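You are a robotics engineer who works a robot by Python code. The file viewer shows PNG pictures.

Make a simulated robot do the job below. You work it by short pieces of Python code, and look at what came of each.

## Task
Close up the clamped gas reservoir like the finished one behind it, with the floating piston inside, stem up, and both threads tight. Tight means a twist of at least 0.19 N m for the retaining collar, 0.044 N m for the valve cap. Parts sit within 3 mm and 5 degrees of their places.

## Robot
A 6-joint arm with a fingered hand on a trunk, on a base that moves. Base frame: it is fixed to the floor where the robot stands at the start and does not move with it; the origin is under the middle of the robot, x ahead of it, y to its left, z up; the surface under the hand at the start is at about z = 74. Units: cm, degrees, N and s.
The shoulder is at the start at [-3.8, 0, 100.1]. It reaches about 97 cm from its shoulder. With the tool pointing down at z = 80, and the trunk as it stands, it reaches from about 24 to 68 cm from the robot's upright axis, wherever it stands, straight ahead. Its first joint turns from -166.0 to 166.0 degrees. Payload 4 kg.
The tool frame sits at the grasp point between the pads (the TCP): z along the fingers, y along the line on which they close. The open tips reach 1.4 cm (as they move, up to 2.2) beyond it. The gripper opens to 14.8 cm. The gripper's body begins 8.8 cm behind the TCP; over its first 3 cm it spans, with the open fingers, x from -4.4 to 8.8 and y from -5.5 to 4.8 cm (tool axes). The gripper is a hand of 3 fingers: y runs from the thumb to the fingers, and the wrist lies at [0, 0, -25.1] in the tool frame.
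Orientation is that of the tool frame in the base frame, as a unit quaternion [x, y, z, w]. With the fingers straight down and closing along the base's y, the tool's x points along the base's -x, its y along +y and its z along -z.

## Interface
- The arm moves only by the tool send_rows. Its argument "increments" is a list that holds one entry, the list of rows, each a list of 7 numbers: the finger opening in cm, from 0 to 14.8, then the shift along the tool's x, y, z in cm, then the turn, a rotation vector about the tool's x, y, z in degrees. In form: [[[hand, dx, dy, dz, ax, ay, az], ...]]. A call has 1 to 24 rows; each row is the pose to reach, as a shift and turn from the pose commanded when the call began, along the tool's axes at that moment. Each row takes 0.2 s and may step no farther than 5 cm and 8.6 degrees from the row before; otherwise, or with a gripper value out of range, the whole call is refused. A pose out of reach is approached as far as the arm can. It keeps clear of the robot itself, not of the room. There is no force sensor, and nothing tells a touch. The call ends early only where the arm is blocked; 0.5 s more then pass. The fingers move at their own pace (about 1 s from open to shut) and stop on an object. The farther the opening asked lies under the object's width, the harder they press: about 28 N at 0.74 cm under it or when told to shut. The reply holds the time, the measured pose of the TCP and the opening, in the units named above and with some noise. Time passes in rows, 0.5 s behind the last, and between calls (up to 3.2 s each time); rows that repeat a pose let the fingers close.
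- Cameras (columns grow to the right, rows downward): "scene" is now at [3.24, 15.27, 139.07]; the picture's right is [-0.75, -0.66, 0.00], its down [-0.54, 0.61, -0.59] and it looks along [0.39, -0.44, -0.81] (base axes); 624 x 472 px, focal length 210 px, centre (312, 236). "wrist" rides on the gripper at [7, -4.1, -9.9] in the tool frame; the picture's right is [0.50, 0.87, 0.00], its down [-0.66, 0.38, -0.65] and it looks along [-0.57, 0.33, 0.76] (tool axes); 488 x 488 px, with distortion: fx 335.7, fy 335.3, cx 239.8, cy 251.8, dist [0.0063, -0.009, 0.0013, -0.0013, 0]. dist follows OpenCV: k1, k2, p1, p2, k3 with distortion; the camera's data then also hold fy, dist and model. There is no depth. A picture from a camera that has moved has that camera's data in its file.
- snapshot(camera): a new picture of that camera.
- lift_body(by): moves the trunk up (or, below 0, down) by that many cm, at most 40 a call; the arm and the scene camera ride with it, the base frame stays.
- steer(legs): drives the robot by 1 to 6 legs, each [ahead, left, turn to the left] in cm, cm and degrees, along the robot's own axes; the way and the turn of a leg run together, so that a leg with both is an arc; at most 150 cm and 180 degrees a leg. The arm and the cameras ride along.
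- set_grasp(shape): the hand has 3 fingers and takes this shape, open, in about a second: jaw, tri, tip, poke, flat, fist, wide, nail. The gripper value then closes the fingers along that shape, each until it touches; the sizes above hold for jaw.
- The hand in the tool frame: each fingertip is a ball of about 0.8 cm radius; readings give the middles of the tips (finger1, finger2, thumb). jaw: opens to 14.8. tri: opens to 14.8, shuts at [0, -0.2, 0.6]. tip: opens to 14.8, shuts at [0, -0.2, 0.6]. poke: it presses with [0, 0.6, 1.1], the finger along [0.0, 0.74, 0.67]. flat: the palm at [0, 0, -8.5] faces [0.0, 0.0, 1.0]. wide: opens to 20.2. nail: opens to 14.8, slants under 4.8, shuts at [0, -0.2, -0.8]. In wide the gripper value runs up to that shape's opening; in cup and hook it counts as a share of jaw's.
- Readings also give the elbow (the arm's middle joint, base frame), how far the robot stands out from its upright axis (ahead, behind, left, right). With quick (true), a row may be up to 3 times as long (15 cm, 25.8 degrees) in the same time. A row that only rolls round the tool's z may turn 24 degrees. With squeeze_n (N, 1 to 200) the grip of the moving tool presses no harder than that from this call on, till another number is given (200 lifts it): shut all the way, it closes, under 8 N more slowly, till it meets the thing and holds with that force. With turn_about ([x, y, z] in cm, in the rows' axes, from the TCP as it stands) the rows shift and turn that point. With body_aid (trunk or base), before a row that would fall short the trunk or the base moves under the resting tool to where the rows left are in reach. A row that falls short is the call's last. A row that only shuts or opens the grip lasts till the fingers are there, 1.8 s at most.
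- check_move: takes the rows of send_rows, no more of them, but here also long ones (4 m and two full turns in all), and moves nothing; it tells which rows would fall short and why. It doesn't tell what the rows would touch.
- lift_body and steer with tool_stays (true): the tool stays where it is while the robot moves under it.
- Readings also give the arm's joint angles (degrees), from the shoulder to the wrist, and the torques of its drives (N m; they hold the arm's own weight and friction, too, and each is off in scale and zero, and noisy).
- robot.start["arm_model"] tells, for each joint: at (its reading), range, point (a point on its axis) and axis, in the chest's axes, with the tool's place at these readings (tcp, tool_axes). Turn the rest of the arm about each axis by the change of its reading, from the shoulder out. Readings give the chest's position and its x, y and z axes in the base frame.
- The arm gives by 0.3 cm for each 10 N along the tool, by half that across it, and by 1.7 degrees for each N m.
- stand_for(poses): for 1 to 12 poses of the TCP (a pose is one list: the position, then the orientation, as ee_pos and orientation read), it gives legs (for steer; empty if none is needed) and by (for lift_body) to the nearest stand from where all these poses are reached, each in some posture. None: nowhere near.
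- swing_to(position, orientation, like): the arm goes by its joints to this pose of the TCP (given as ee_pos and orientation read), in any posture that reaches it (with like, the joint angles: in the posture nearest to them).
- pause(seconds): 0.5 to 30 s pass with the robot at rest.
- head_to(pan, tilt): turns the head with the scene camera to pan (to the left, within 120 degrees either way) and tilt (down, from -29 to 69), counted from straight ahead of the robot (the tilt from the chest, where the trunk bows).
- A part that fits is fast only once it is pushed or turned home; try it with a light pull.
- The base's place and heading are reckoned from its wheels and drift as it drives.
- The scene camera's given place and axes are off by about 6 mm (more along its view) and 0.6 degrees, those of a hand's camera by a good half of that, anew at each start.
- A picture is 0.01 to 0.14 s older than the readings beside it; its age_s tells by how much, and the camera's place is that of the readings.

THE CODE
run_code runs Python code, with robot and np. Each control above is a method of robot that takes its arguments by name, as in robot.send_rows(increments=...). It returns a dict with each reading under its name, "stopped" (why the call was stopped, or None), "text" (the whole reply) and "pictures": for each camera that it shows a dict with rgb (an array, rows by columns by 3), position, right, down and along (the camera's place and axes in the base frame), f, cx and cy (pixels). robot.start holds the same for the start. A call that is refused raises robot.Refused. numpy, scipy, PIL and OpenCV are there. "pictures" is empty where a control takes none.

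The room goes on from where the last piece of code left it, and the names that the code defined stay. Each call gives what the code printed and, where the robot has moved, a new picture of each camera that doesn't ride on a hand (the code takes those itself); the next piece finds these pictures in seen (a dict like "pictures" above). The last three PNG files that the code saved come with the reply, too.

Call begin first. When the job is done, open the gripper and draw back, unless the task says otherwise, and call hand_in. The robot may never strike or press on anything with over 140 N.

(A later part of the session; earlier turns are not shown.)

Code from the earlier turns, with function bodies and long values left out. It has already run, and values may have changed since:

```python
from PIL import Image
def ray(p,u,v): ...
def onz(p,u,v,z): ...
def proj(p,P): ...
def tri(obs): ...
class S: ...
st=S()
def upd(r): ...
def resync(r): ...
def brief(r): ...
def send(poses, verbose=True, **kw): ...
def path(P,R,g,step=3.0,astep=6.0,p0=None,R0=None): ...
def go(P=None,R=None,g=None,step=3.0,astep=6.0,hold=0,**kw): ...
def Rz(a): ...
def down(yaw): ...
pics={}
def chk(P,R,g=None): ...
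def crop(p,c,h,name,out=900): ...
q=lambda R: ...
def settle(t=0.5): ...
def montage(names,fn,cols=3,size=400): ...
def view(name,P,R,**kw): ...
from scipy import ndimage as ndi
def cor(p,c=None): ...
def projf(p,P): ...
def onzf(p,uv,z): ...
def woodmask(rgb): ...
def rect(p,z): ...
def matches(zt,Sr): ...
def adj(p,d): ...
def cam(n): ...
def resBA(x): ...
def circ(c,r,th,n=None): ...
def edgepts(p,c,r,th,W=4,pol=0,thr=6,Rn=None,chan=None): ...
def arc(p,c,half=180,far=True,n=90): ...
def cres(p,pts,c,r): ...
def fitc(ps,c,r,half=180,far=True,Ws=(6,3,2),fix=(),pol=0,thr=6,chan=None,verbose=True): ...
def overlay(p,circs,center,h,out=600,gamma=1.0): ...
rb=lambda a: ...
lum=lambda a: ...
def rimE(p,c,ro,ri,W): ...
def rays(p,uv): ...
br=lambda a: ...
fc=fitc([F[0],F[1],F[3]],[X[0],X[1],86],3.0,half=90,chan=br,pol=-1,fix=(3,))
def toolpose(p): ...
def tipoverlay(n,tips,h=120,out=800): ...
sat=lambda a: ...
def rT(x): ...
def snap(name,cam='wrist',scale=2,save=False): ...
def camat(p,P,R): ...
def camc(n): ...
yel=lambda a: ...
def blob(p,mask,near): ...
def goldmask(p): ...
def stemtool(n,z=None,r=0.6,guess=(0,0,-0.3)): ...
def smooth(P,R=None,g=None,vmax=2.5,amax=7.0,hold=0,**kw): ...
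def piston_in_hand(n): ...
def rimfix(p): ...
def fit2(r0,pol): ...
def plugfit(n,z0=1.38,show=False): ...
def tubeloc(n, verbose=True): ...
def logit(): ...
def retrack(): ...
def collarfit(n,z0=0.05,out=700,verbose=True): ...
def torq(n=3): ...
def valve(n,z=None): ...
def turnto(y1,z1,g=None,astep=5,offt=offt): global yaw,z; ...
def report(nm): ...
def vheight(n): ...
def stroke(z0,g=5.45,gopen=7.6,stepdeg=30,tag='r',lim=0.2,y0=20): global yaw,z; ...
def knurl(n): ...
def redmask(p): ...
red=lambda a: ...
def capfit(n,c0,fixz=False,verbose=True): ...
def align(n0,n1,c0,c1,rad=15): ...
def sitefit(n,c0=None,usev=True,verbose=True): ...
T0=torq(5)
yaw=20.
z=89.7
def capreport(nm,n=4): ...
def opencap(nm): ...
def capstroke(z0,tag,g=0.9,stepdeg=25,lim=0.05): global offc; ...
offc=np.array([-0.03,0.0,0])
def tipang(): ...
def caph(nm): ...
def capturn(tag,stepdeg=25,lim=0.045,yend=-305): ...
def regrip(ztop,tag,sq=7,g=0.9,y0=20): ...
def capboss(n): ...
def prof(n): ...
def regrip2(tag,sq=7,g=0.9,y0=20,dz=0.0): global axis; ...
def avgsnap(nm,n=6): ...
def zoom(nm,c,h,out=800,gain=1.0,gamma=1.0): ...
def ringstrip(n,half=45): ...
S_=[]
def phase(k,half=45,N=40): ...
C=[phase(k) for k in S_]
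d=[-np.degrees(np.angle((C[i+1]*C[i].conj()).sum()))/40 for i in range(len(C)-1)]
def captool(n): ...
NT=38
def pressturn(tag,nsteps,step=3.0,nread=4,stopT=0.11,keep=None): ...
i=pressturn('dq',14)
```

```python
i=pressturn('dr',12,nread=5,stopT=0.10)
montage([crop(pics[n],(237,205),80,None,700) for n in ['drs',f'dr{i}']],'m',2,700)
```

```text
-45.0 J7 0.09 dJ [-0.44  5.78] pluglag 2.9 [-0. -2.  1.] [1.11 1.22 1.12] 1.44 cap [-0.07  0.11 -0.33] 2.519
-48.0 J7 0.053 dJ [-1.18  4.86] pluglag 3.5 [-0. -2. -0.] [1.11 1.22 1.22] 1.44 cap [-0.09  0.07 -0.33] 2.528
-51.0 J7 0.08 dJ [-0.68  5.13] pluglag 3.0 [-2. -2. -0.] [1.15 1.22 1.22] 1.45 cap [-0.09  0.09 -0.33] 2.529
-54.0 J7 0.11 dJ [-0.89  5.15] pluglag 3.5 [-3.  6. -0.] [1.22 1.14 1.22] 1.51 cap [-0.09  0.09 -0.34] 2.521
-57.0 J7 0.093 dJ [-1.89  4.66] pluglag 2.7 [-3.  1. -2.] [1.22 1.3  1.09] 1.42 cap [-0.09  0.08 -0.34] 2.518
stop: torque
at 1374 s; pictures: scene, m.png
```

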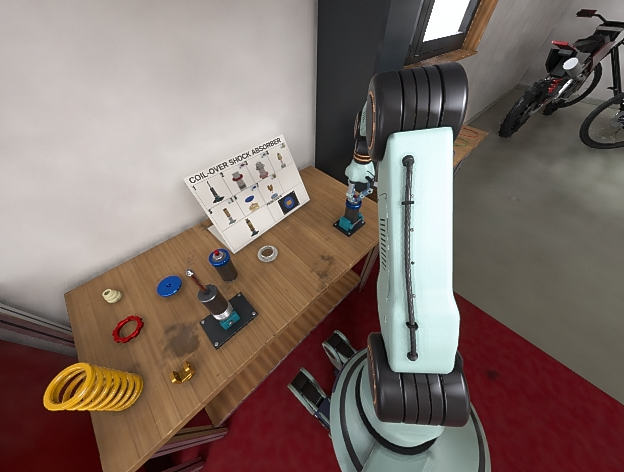

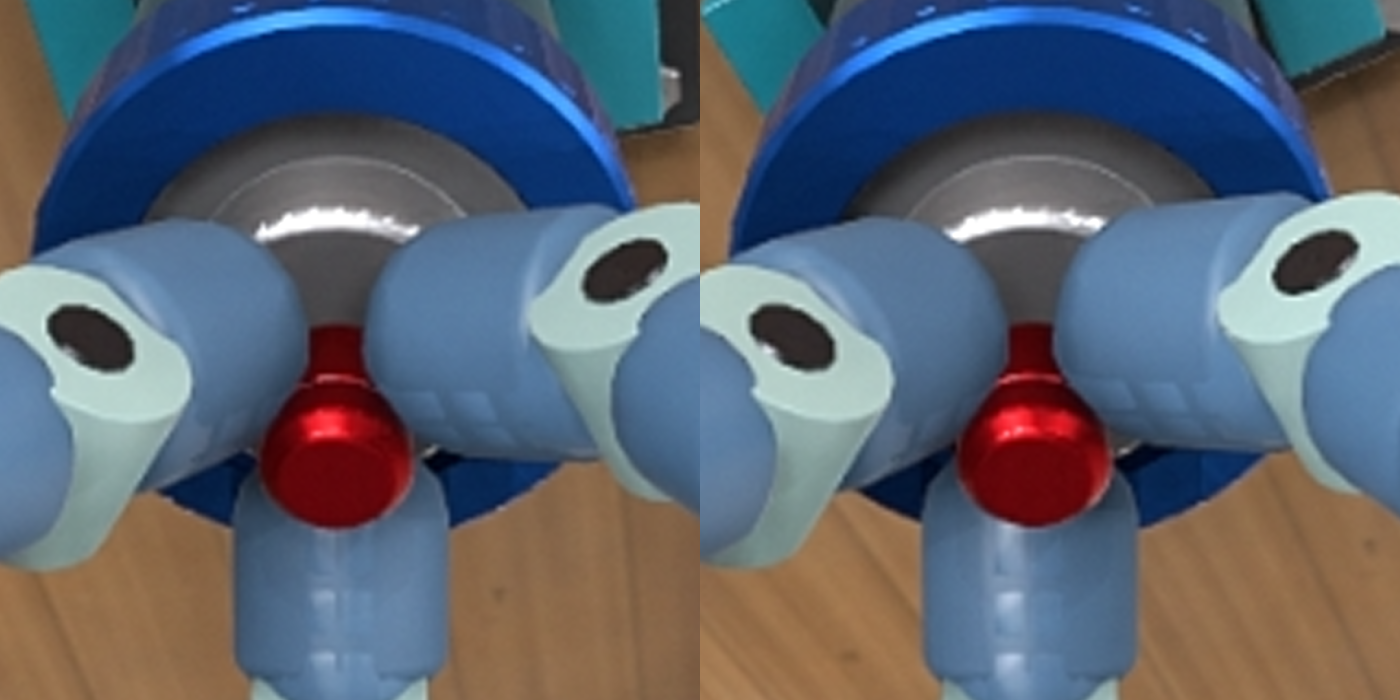

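```python
a=torq(12); print('held',a[6],(a-T0)[:2])
i=pressturn('ds',2,nread=8,stopT=0.2)
a=torq(8); print('held',a[6])
r=go(g=3.0,hold=3); 
b=torq(16); print('released',b[6],(b-T0)[:2],'twist',a[6]-b[6],st.last['fingertips'])
go(st.p+[0,0,0.8],step=0.4,verbose=False); z=st.p[2]; s,h=opencap('dt'); print(capboss('dt'))
montage([crop(pics[n],(237,205),80,None,700) for n in [f'ds{i}','dt']],'m',2,700)
```

```text
held 0.0024999999999999988 [-1.78  4.78]
-60.0 J7 0.08 dJ [-1.74  4.77] pluglag 3.4 [-2.  0.  0.] [1.17 1.3  1.2 ] 1.45 cap [-0.14  0.09 -0.35] 2.524
-63.0 J7 0.087 dJ [-0.75  4.95] pluglag 1.9 [-0. 19.  6.] [1.25 1.18 1.06] 1.42 cap [-0.05  0.15 -0.35] 2.512
stop: fingers
held -0.053750000000000006
t 1394.4 pos [35.33, -70.74, 88.87] err [ 0.13 -0.18  0.27] rerr [ 0.06  0.1  -0.07] grip 3.14 stopped None
released -0.08937500000000002 [ 0.13 -0.3 ] twist 0.03562500000000002 [[1.98, 1.23, 0.58], [-1.96, 1.13, 0.56], [0.04, -2.29, 0.56]]
dt open: site [ 35.22 -70.56  86.75] h 2.455
(array([2.49, 1.26]), array([-0.01,  0.03]))
at 1404 s; pictures: scene, m.png
```

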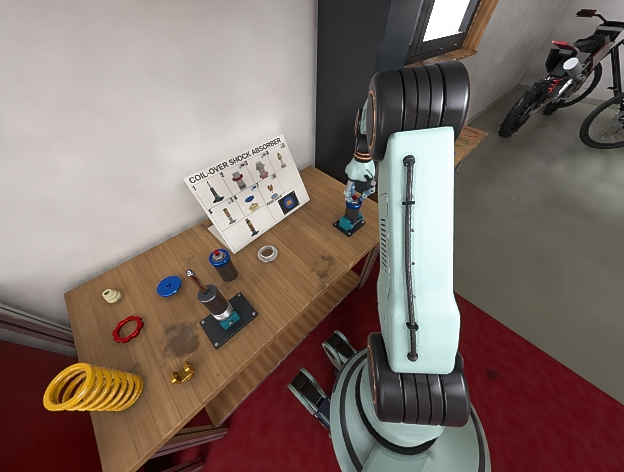

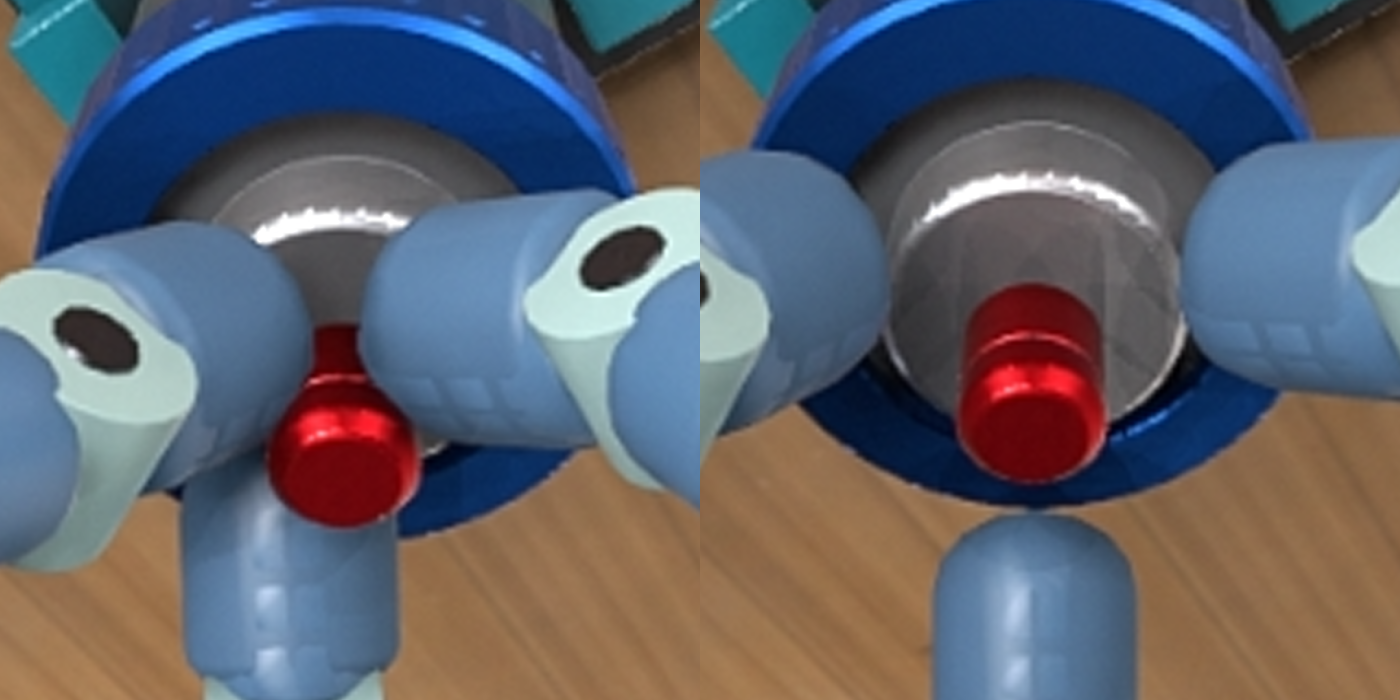

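```python
axis=np.array([35.23,-70.55])
regrip2('du',sq=10,g=0.7,dz=0.12,y0=-10)
for i in range(1,8):
    turnto(yaw,z-0.15,offt=offc); T=torq(2); a,rr,zz=tipang()
    if T[1]-T0[1]>5.0 or abs(a).max()>12: break
print(round(z,2),(T-T0)[:2],a)
i=pressturn('dv',8,step=3.5,nread=4,stopT=0.088)
a=torq(6); print('held',a[6]+0.089,tipang())
r=go(g=3.0,hold=3)
go(st.p+[0,0,0.8],step=0.4,verbose=False); z=st.p[2]; s,h=opencap('dw'); print(capboss('dw'),torq(8)[6])
montage([crop(pics[n],(237,205),80,None,700) for n in [f'dv{i}','dw']],'m',2,700)
```

```text
duo open: site [ 35.3  -70.55  86.69] h 2.502
[2.53 1.27] 
(array([5., 3., 2.]), array([1.15, 1.27, 1.15]), array([0.4 , 0.43, 0.57])) 1.33 [-0.06  0.57  0.    0.56  0.01  0.06  0.05]
88.59 [-0.84  6.88] [1. 0. 2.]
-13.5 J7 0.023 dJ [-0.63  6.84] pluglag 3.7 [1. 0. 2.] [1.15 1.17 1.15] 1.42 cap [-0.07  0.03 -0.26] 2.528
-17.0 J7 0.019 dJ [-0.45  5.56] pluglag 3.7 [-4.  0.  2.] [1.05 1.17 1.15] 1.38 cap [-0.11  0.03 -0.26] 2.546
-20.5 J7 0.043 dJ [-0.52  5.51] pluglag 4.1 [-4.  7.  2.] [1.05 1.15 1.15] 1.36 cap [-0.13  0.02 -0.29] 2.529
-24.0 J7 0.033 dJ [-1.23  5.54] pluglag 2.5 [-2.  1.  1.] [1.16 1.28 1.11] 1.33 cap [-0.06  0.11 -0.34] 2.523
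-27.5 J7 -0.017 dJ [-1.88  4.75] pluglag 3.0 [-3.  2.  1.] [1.21 1.15 1.11] 1.36 cap [-0.03  0.14 -0.34] 2.524
-31.0 J7 0.037 dJ [-1.67  4.73] pluglag 4.4 [-4. -7.  1.] [1.28 1.24 1.11] 1.42 cap [-0.05  0.14 -0.33] 2.528
-34.5 J7 0.039 dJ [-1.49  5.03] pluglag 3.8 [19.  2.  1.] [1.21 1.16 1.11] 1.39 cap [-0.03  0.11 -0.34] 2.516
stop: fingers
held 0.005666666666666667 (array([4., 2., 0.]), array([1.19, 1.16, 1.19]), array([0.51, 0.37, 0.53]))
t 1440.1 pos [35.28, -70.73, 88.97] err [ 0.07 -0.2   0.38] rerr [0.18 0.18 0.05] grip 3.05 stopped None
dw open: site [ 35.3  -70.51  86.6 ] h 2.531
(array([2.53, 1.26]), array([ 0.  , -0.02])) -0.08375
at 1446 s; pictures: scene, m.png
```

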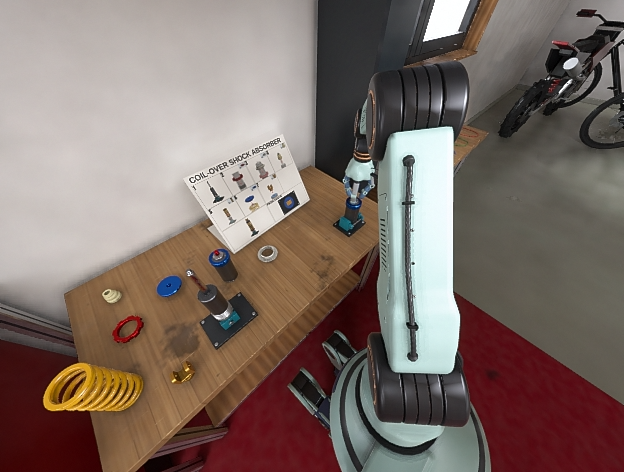

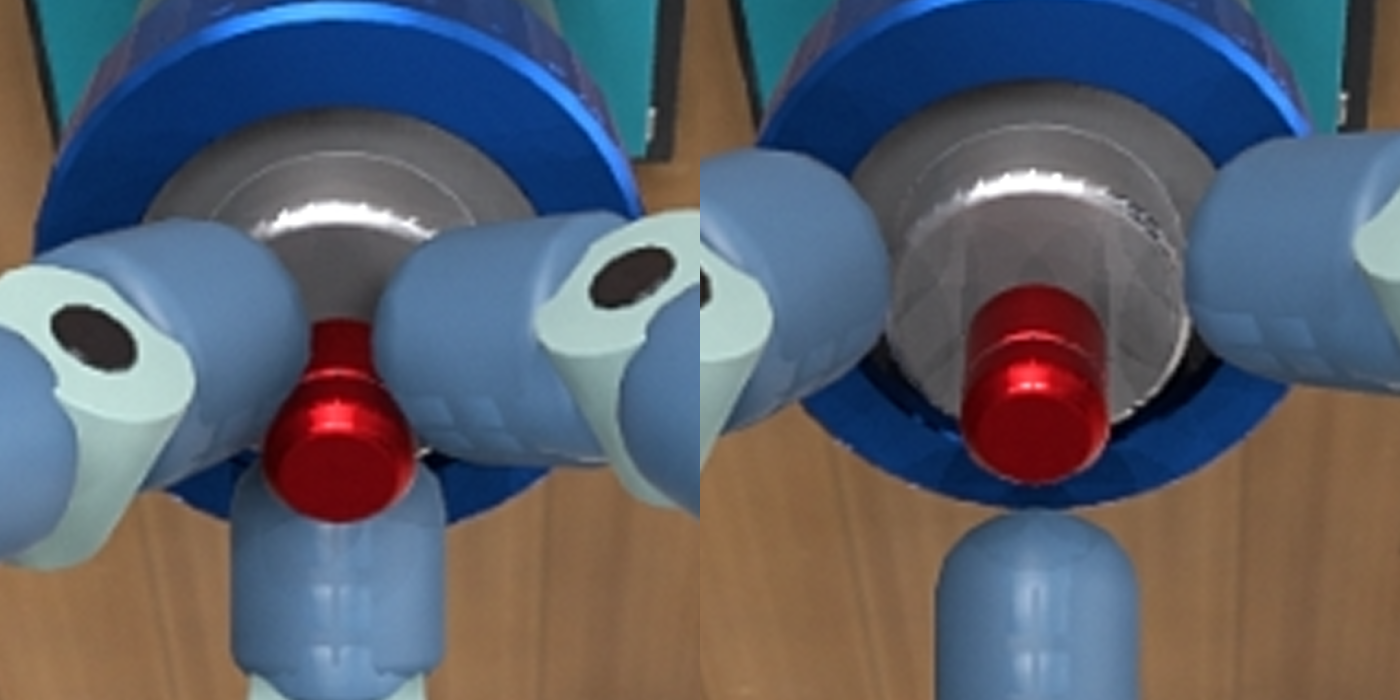

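```python
ns=['ca6','ca7','ca8','ca9','cm9','cm10','cm11','cm12','cm13','cm14','cm15','cm16']
ims=[]
for n in ns:
    p=camc(n); s,h=caph(n); u,v=projf(p,s+[0,0,h])[0]; ims.append(zoom(n,(u,v),22,400,1.0,1.0))
montage(ims,'m',4,400)
```

```text
at 1446 s; pictures: m.png
```

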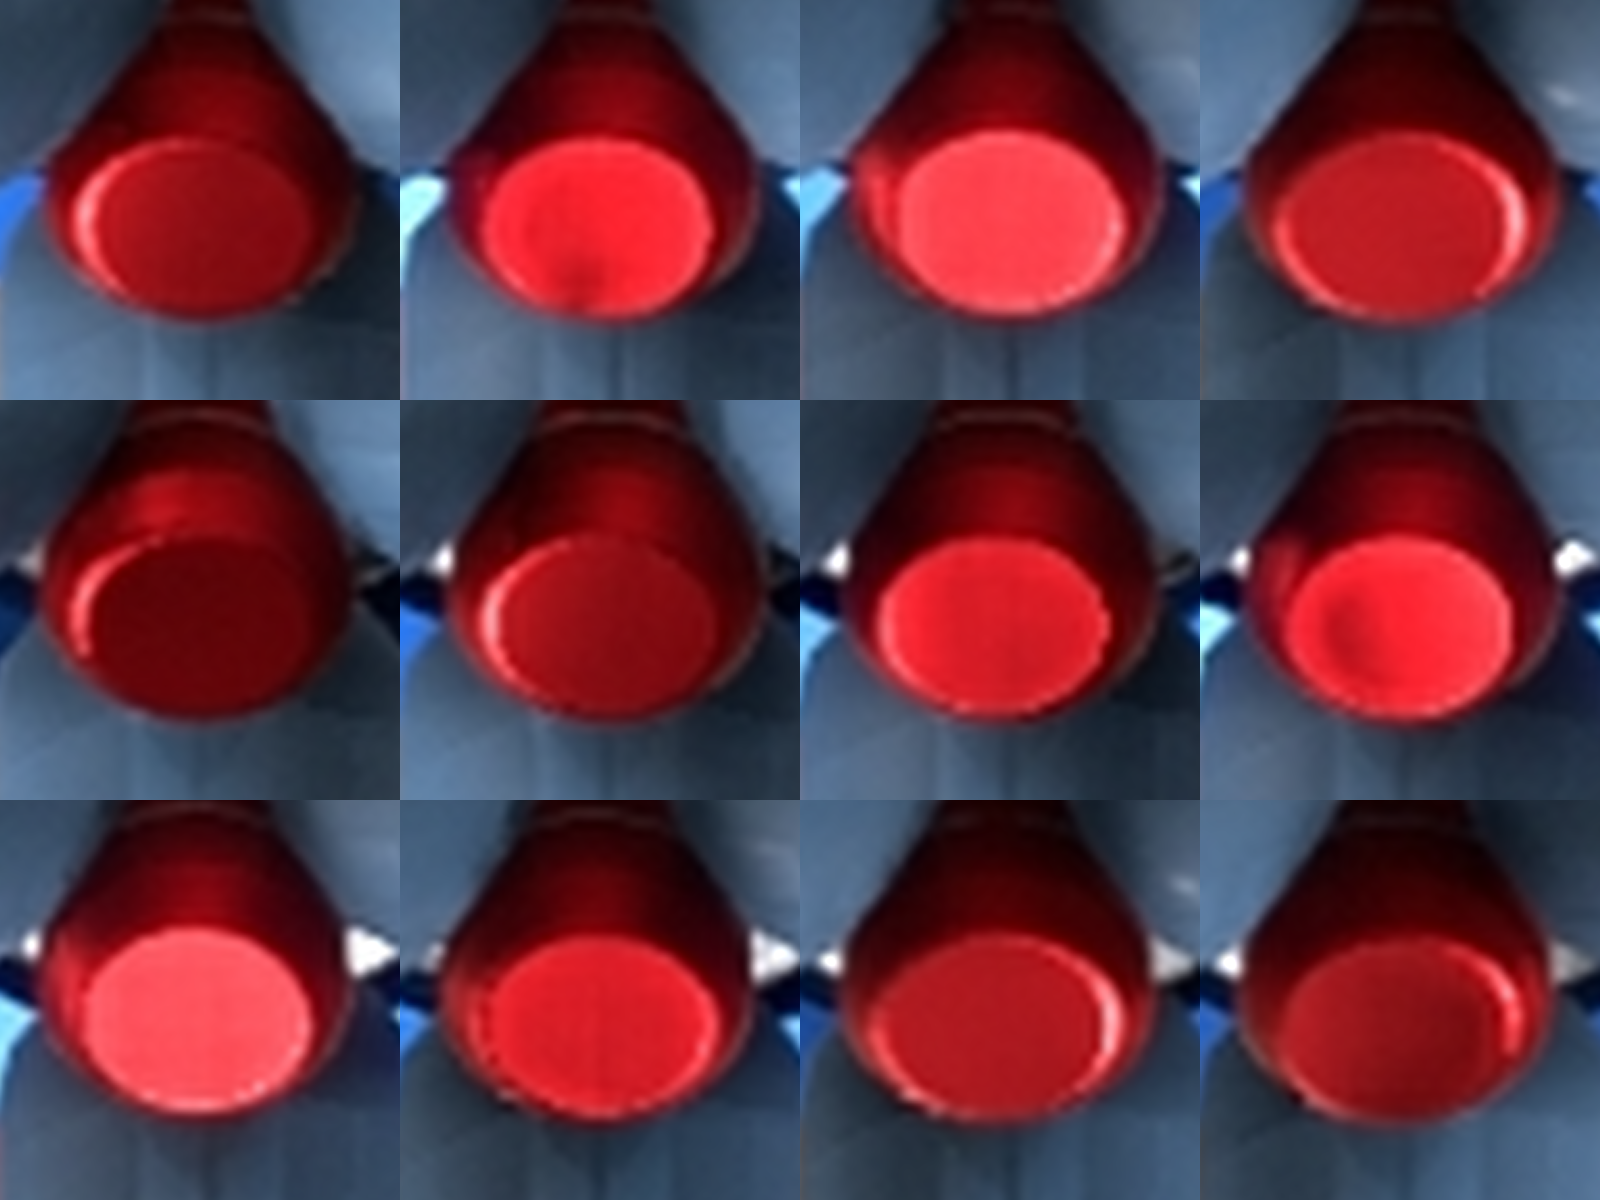

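```python
def press_to(target,maxsteps=8,step=0.1):
    for i in range(maxsteps):
        turnto(yaw,z-step,offt=offc); T=torq(1)
        if T[1]-T0[1]>target: break
    return T
go(g=3.0,hold=1,verbose=False)
turnto(10,z,astep=8,offt=offc); s,h=opencap('ea'); 
axis=s[:2].copy(); offc=np.array([-0.03,0.0,0]); print(axis)
turnto(10,s[2]+2.52+0.40,offt=offc); go(g=2.2,hold=1,verbose=False); Tb=torq(10); print('zero',Tb[6],(Tb-T0)[:2])
go(g=0.7,hold=3,squeeze_n=11,verbose=False); snap('eb'); print(tipang(),captool('eb'),(torq(1)-T0)[:2])
T=press_to(4.3); snap('ec'); print(z,tipang(),captool('ec'),(T-T0)[:2])
i=pressturn('ed',12,step=4,nread=3,stopT=0.12)
montage([crop(pics[n],(237,205),80,None,530) for n in ['eb','ec',f'ed{i}']],'m',3,530)
```

```text
ea open: site [ 35.28 -70.48  86.59] h 2.52
[ 35.28 -70.48]
zero -0.101 [ 0.15 -0.14]
(array([-2., -5., -1.]), array([1.23, 1.06, 1.25]), array([0.54, 0.5 , 0.48])) (array([0.01, 0.02, 0.29]), array([ 35.24, -70.47,  86.69]), np.float64(2.527)) [ 0.32 -1.43]
89.01369038304054 (array([-2.,  2.,  2.]), array([1.23, 1.03, 1.14]), array([0.54, 0.3 , 0.49])) (array([-0.02,  0.07, -1.13]), array([ 35.26, -70.42,  87.65]), np.float64(2.494)) [0.05 5.02]
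6 J7 0.003 dJ [-0.31  5.54] pluglag 3.8 [-2.  2.  2.] [1.23 1.03 1.14] 1.31 cap [ 0.    0.03 -1.18] 2.464
stop: fingers
at 1464 s; pictures: scene, m.png
```

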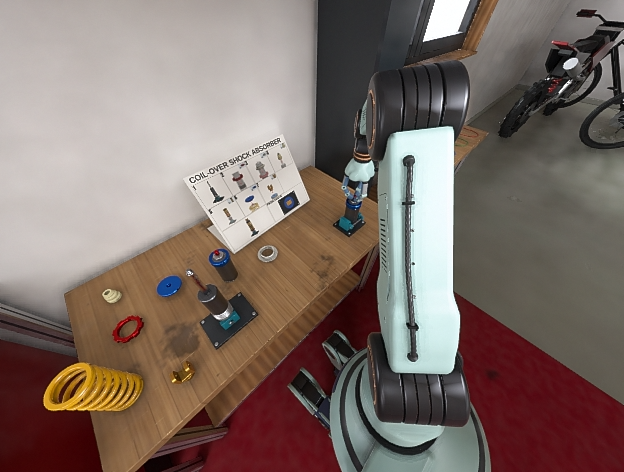

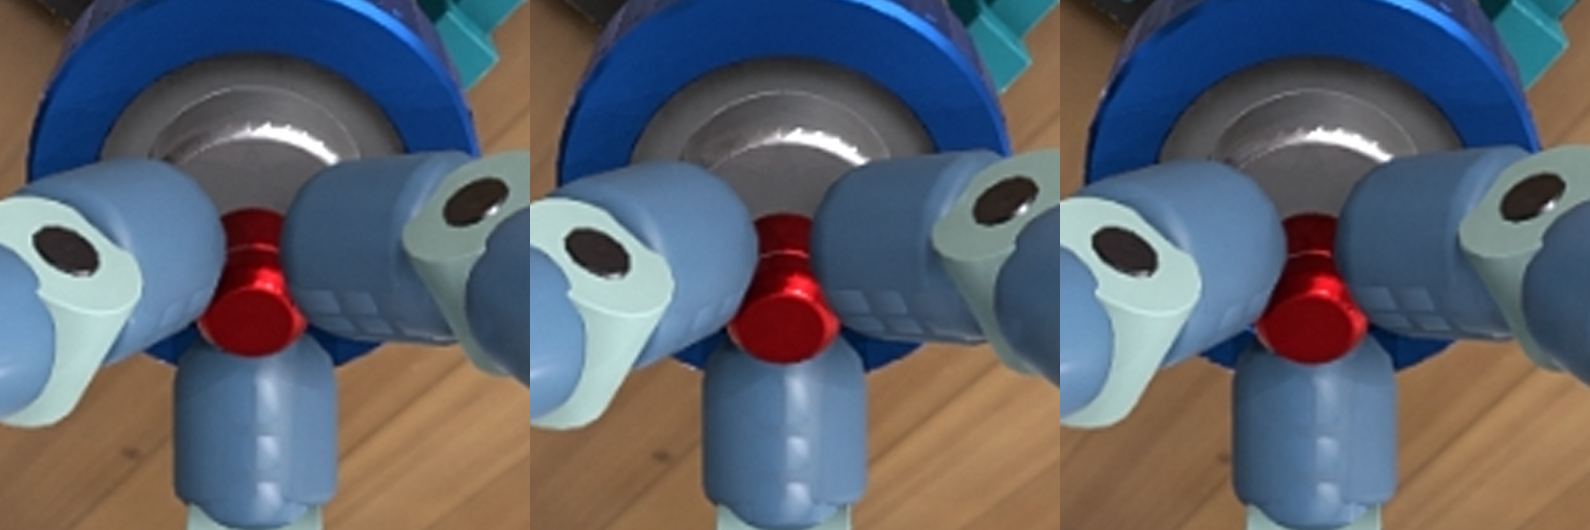

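```python
def site2(n):
    P,R=pics[n]['cmd']; p=camc(n)
    # start from the cap's far edge in the picture, on the tool's axis
    best=None
    for dz in (-2.2,-2.5,-2.8,-3.1):
        try: s=sitefit(n,[axis[0],axis[1],P[2]+dz],False,False)
        except Exception: continue
        e=edgepts(p,s,2.085,arc(p,s,55,False),2,1,8,chan=br); e2=edgepts(p,s-[0,0,1.48],3.0,arc(p,s,40,False),2,-1,2,chan=br)
        sc=(abs(cres(p,e,s,2.085))<0.6).sum()+(abs(cres(p,e2,s-[0,0,1.48],3.0))<0.6).sum()
        if best is None or sc>best[0]: best=(sc,s)
    return best[1]
def caph(nm):
    p=camc(nm); s=site2(nm)
    h=fitc([p],[s[0],s[1],s[2]+2.52],0.64,half=70,pol=-1,chan=red,Ws=(5,3,2),fix=(0,1,3),verbose=False)
    return s,round(h[2]-s[2],3)
def ringstrip(n,half=45):
    p=camc(n); s=site2(n); a=arc(p,s,0)[0]+np.pi
    th=a+np.radians(np.arange(-half,half,0.25)); rows=[]
    for dr in np.arange(-0.2,0.15,0.01):
        uv=projf(p,circ([s[0],s[1],s[2]+0.66],1.45+dr,th)); rows.append(ndi.map_coordinates(p['rgb'].astype(float).mean(2),[uv[:,1],uv[:,0]],order=3))
    return np.array(rows)
for n in ['eb','ec','ed0','dr4','dv6']: print(n,captool(n))
i=pressturn('ee',14,step=4,nread=3,stopT=0.12)
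montage([crop(pics[n],(237,205),80,None,530) for n in ['ees',f'ee{i//2}',f'ee{i}']],'m',3,530)
```

```text
eb (array([0.01, 0.02, 0.29]), array([ 35.24, -70.47,  86.69]), np.float64(2.53))
ec (array([0.01, 0.04, 0.17]), array([ 35.24, -70.45,  86.3 ]), np.float64(2.544))
ed0 (array([0.03, 0.01, 0.13]), array([ 35.23, -70.48,  86.34]), np.float64(2.542))
dr4 (array([-0.09,  0.08, -0.34]), array([ 35.31, -70.59,  86.42]), np.float64(2.519))
dv6 (array([-0.03,  0.11, -0.34]), array([ 35.29, -70.46,  86.42]), np.float64(2.516))
2 J7 0.025 dJ [-0.21  5.35] pluglag 4.5 [-8. -4.  2.] [1.19 1.1  1.14] 1.32 cap [0.01 0.   0.15] 2.557
-2 J7 0.083 dJ [0.62 5.35] pluglag 4.0 [-1. -3.  2.] [1.21 1.07 1.14] 1.27 cap [-0.03  0.04  0.14] 2.553
-6 J7 0.093 dJ [0.12 5.24] pluglag 3.9 [-3. -2.  2.] [1.26 1.1  1.14] 1.26 cap [-0.01  0.02  0.08] 2.543
-10 J7 0.103 dJ [0.19 4.15] pluglag 4.6 [4. 6. 2.] [1.35 1.09 1.14] 1.3 cap [0.   0.05 0.02] 2.537
-14 J7 0.068 dJ [0.09 5.11] pluglag 3.8 [-3. -5.  2.] [1.24 1.16 1.14] 1.29 cap [ 0.01  0.04 -0.01] 2.542
-18 J7 0.058 dJ [0.24 4.23] pluglag 4.2 [-3. -5.  2.] [1.24 1.16 1.14] 1.26 cap [ 0.01  0.02 -0.02] 2.533
-22 J7 0.023 dJ [0.25 3.77] pluglag 4.3 [-3. -5.  2.] [1.24 1.16 1.14] 1.26 cap [ 0.01  0.02 -0.03] 2.531
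-26 J7 0.085 dJ [0.12 2.42] pluglag 4.2 [-3. -5.  2.] [1.24 1.16 1.14] 1.26 cap [ 0.01  0.04 -0.02] 2.531
-30 J7 0.073 dJ [-0.95  1.27] pluglag 4.1 [ 3. 10.  1.] [1.17 1.17 1.13] 1.22 cap [-0.04  0.07 -0.07] 2.523
-34 J7 0.033 dJ [-1.1   1.98] pluglag 4.0 [1. 9. 1.] [1.25 1.1  1.13] 1.22 cap [-0.01  0.09 -0.09] 2.518
-38 J7 0.013 dJ [-0.71  2.13] pluglag -4.7 [ 1. -3.  1.] [1.12 1.19 1.13] 1.26 cap [-0.02  0.08 -0.11] 2.525
-42 J7 0.031 dJ [-1.27  1.83] pluglag 4.2 [ 6. -2. -2.] [1.23 1.12 1.23] 1.22 cap [ 0.01  0.03 -0.16] 2.522
-46 J7 0.036 dJ [-0.74  2.33] pluglag 4.2 [ 5. -2. -2.] [1.15 1.12 1.23] 1.21 cap [ 0.01  0.04 -0.17] 2.526
-50 J7 0.043 dJ [-0.13  0.81] pluglag 4.2 [ 5. -2. -2.] [1.15 1.12 1.23] 1.31 cap [-0.05  0.02 -0.17] 2.534
at 1494 s; pictures: scene, m.png
```

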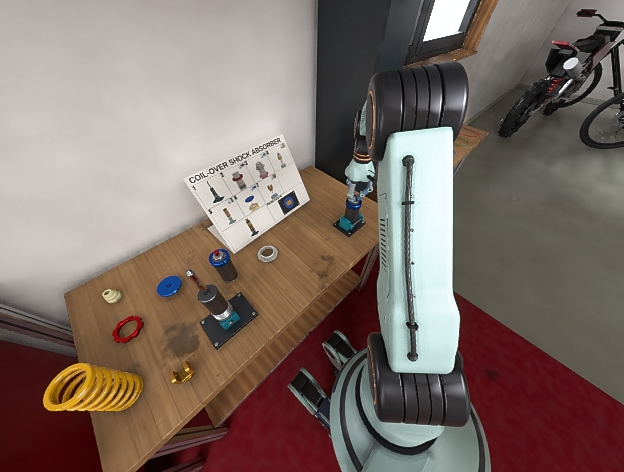

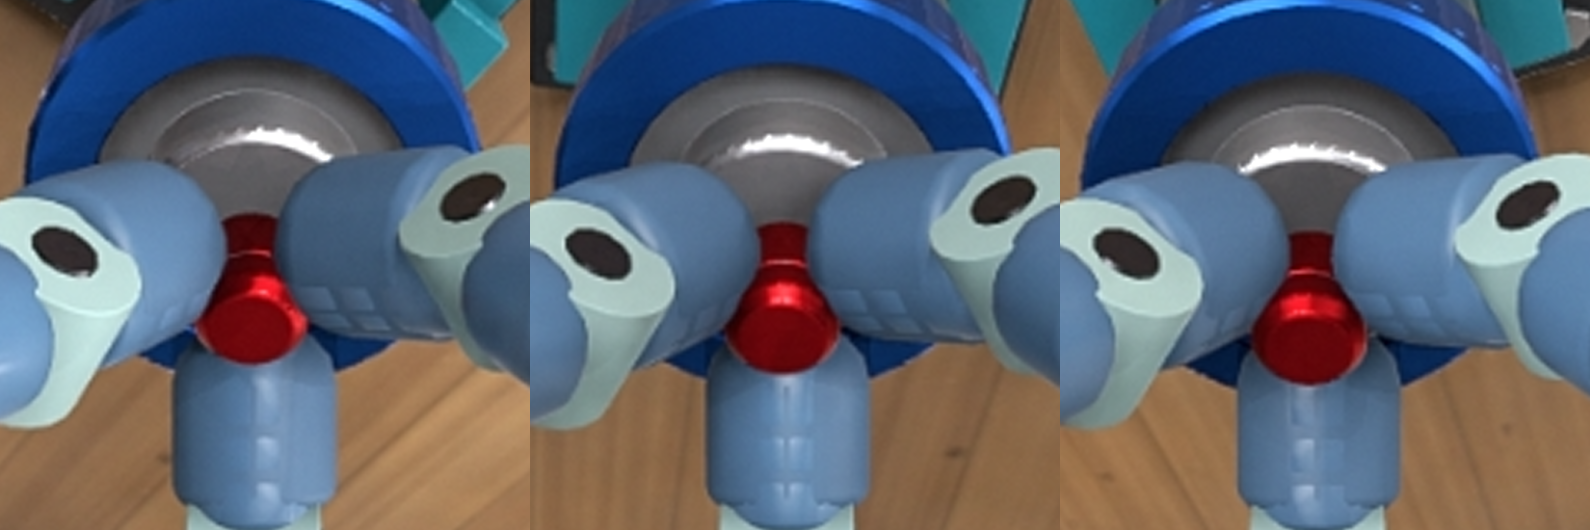

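```python
r=go(g=3.5,hold=3); print('zero',torq(8)[6])
go(st.p+[0,0,2.5],step=0.8,verbose=False); go(g=12,hold=2,squeeze_n=200,verbose=False)
names=[]; zz=st.p[2]
def fin(n,c0):
    p=camc(n); s=sitefit(n,c0,False,False)
    t=fitc([p],s,3.0,half=100,pol=-1,chan=br,fix=(2,3),Ws=(3,2),verbose=False)
    h=fitc([p],[s[0],s[1],s[2]+2.52],0.64,half=80,pol=-1,chan=red,Ws=(5,3,2),fix=(0,1,3),verbose=False)
    print(n,'collar top',s,'cap over collar',round(h[2]-s[2],2)); return s,h
for k,y in enumerate([-131,-250,-131,-10]):
    view(f'fz{k}',[35.25,-70.55,zz],down(y)); 
res_=[fin(n,[35.25,-70.55,86.65]) for n in names]
def knurlw(n,s):
    p=camc(n); a=arc(camc('rf'),[35.25,-70.6,87],0)[0]+np.pi; th=a+np.radians(np.arange(-40,40,0.25)); rows=[]
    for dz in np.arange(0.15,1.3,0.03):
        uv=projf(p,circ(s-[0,0,dz],3.0,th)); rows.append(ndi.map_coordinates(p['rgb'].astype(float).mean(2),[uv[:,1],uv[:,0]],order=3))
    return np.array(rows)
K=[knurlw('rf',sitefit('rf',[35.25,-70.66,87.08],False,False)),knurlw('fz0',res_[0][0]),knurlw('fz2',res_[2][0])]
im=np.vstack([np.vstack([(k-ndi.gaussian_filter1d(k,25,axis=1))*12+128,np.zeros((3,k.shape[1]))]) for k in K])
Image.fromarray(np.clip(im,0,255).astype(np.uint8)).resize((im.shape[1]*3,im.shape[0]*3)).save('k.png')
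montage([crop(pics[n],(237,175),100,None,500) for n in ['fz0','fz1','fz3']],'m',3,500)
```

```text
t 1495.1 pos [35.35, -70.77, 89.23] err [ 0.09 -0.31  0.22] rerr [ 0.3   0.11 -0.05] grip 3.4 stopped None
zero -0.09375
fz0 collar top [ 35.29 -70.6   86.61] cap over collar 2.51
fz1 collar top [ 35.12 -70.48  86.68] cap over collar 2.58
fz2 collar top [ 35.22 -70.58  86.61] cap over collar 2.49
fz3 collar top [ 35.32 -70.49  86.64] cap over collar 2.48
at 1517 s; pictures: scene, k.png, m.png
```

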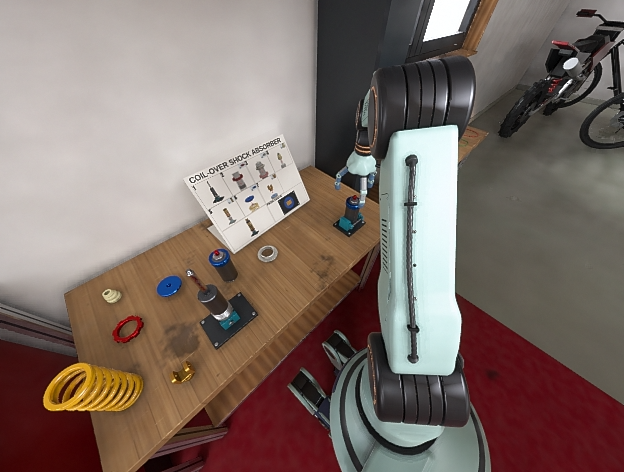

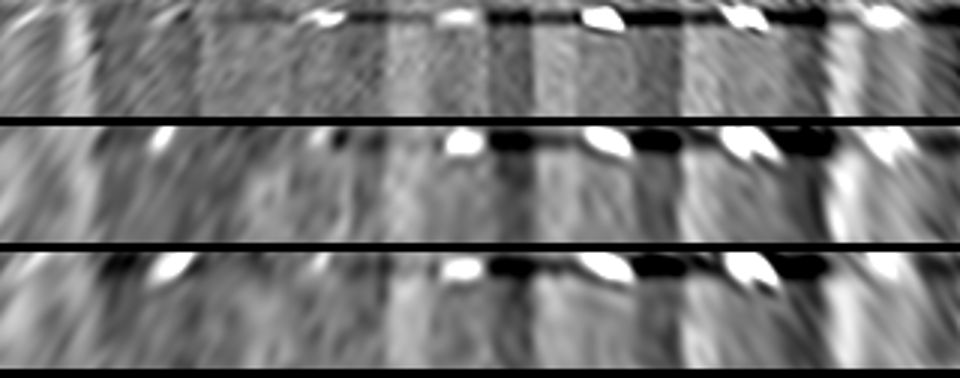

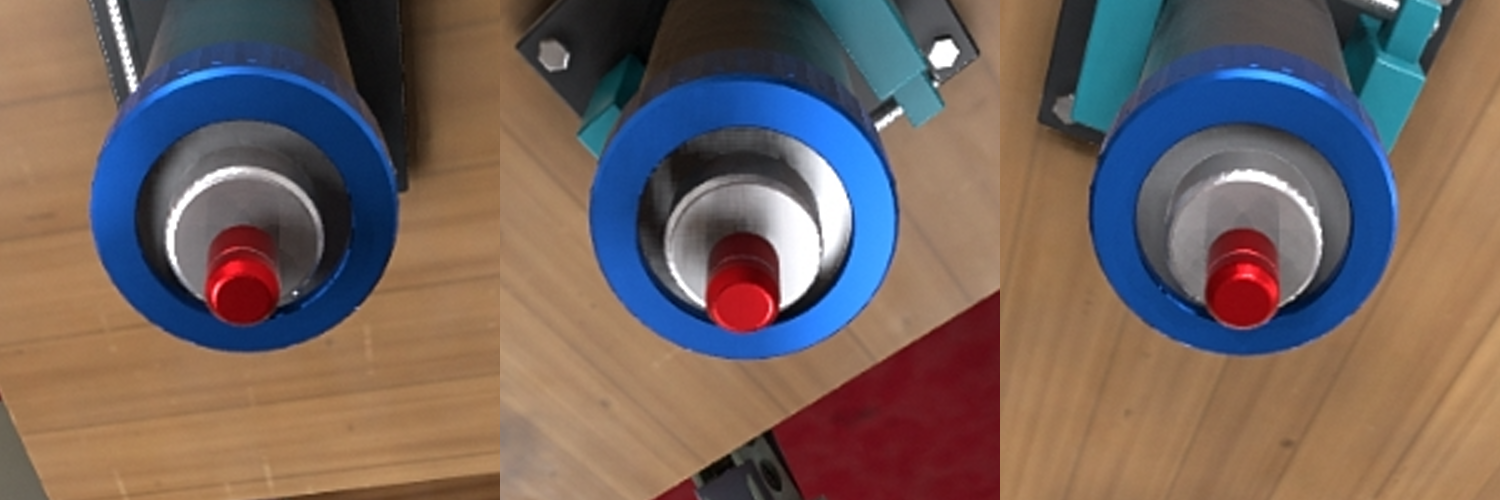

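```python
for n in ['f0','f1']:
    p=cam(n); h=fitc([p],[fc[0],fc[1],fc[2]+2.5],0.64,half=80,pol=-1,chan=red,Ws=(5,3,2),fix=(0,1,3),verbose=False); print('finished: cap over collar',round(h[2]-fc[2],2))
go([35.25,-70.55,102],verbose=False)
go([33,-45,113.5],down(-45),g=14.8,astep=8,hold=2)
settle(1); snap('end'); sc=snap('endscene',cam='scene')
print(st.last['text'])
montage(['end','g_jaw'],'m',2,700)
Image.fromarray(sc['rgb'][150:470,30:400]).resize((1110,960),Image.LANCZOS).save('s.png')
```

```text
finished: cap over collar 2.6
finished: cap over collar 2.48
t 1520.8 pos [32.96, -45.21, 113.72] err [-0.04 -0.21  0.22] rerr [0.26 0.02 0.03] grip 14.75 stopped None
time: 1521.8
ee_pos: [32.95, -45.23, 113.71]
orientation: [0.383, 0.924, -0.001, 0.0]
grip_width: 14.75
shape: jaw
fingertips: [[7.14, 4.16, 0.57], [-7.02, 4.05, 0.59], [0.07, -8.22, 0.64]]
joint angles: [28.0, -8.4, 0.0, 91.9, 5.2, 86.6, -72.8]
joint torques: [-0.31, -13.89, 0.81, -5.85, -0.02, 0.11, -0.08]
elbow: [2.22, -29.34, 137.47]
trunk travel left (down, up): [-15.0, 16.7]
robot x, y, heading: [0.45, -30.28, 0.1]
stands out: [42.0, 31.6, 35.4, 26.0]
chest position: [-6.66, -30.13, 100.61]
chest axes: [[0.9806, 0.0019, -0.196], [-0.0019, 1.0, 0.0], [0.196, 0.0004, 0.9806]]
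head pan, tilt: [-45.0, 50.0]
at 1522 s; pictures: scene, m.png, s.png
```

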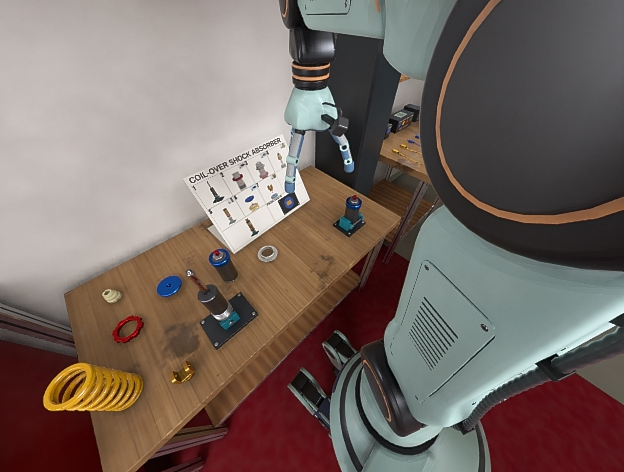

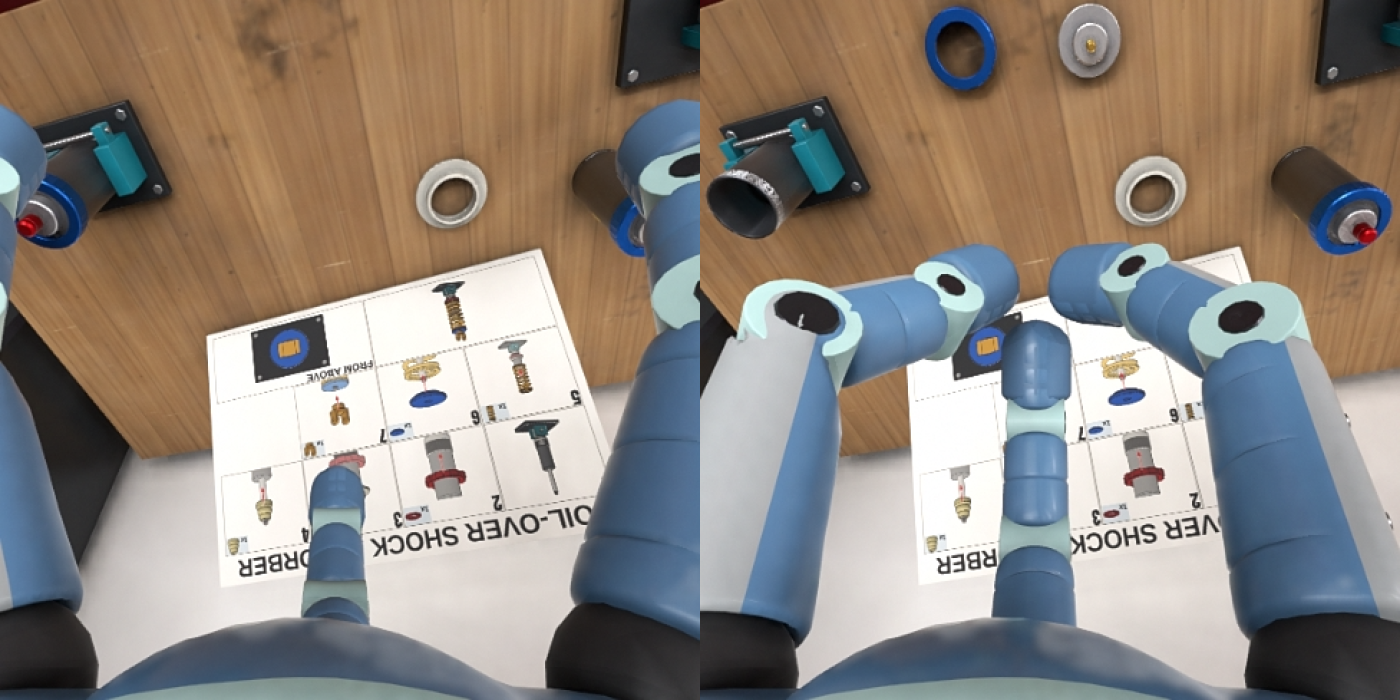

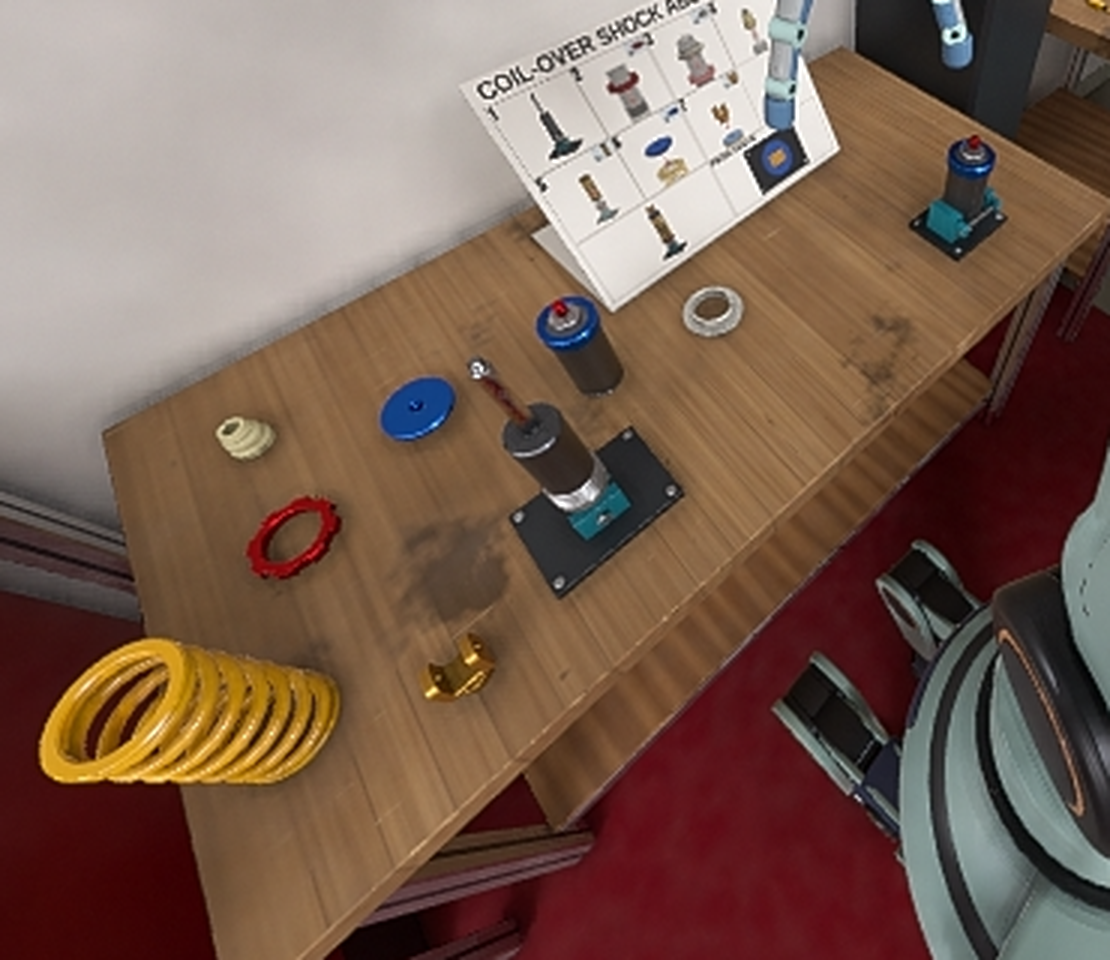

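Request:
hand_in()

```text
Handed in.
```

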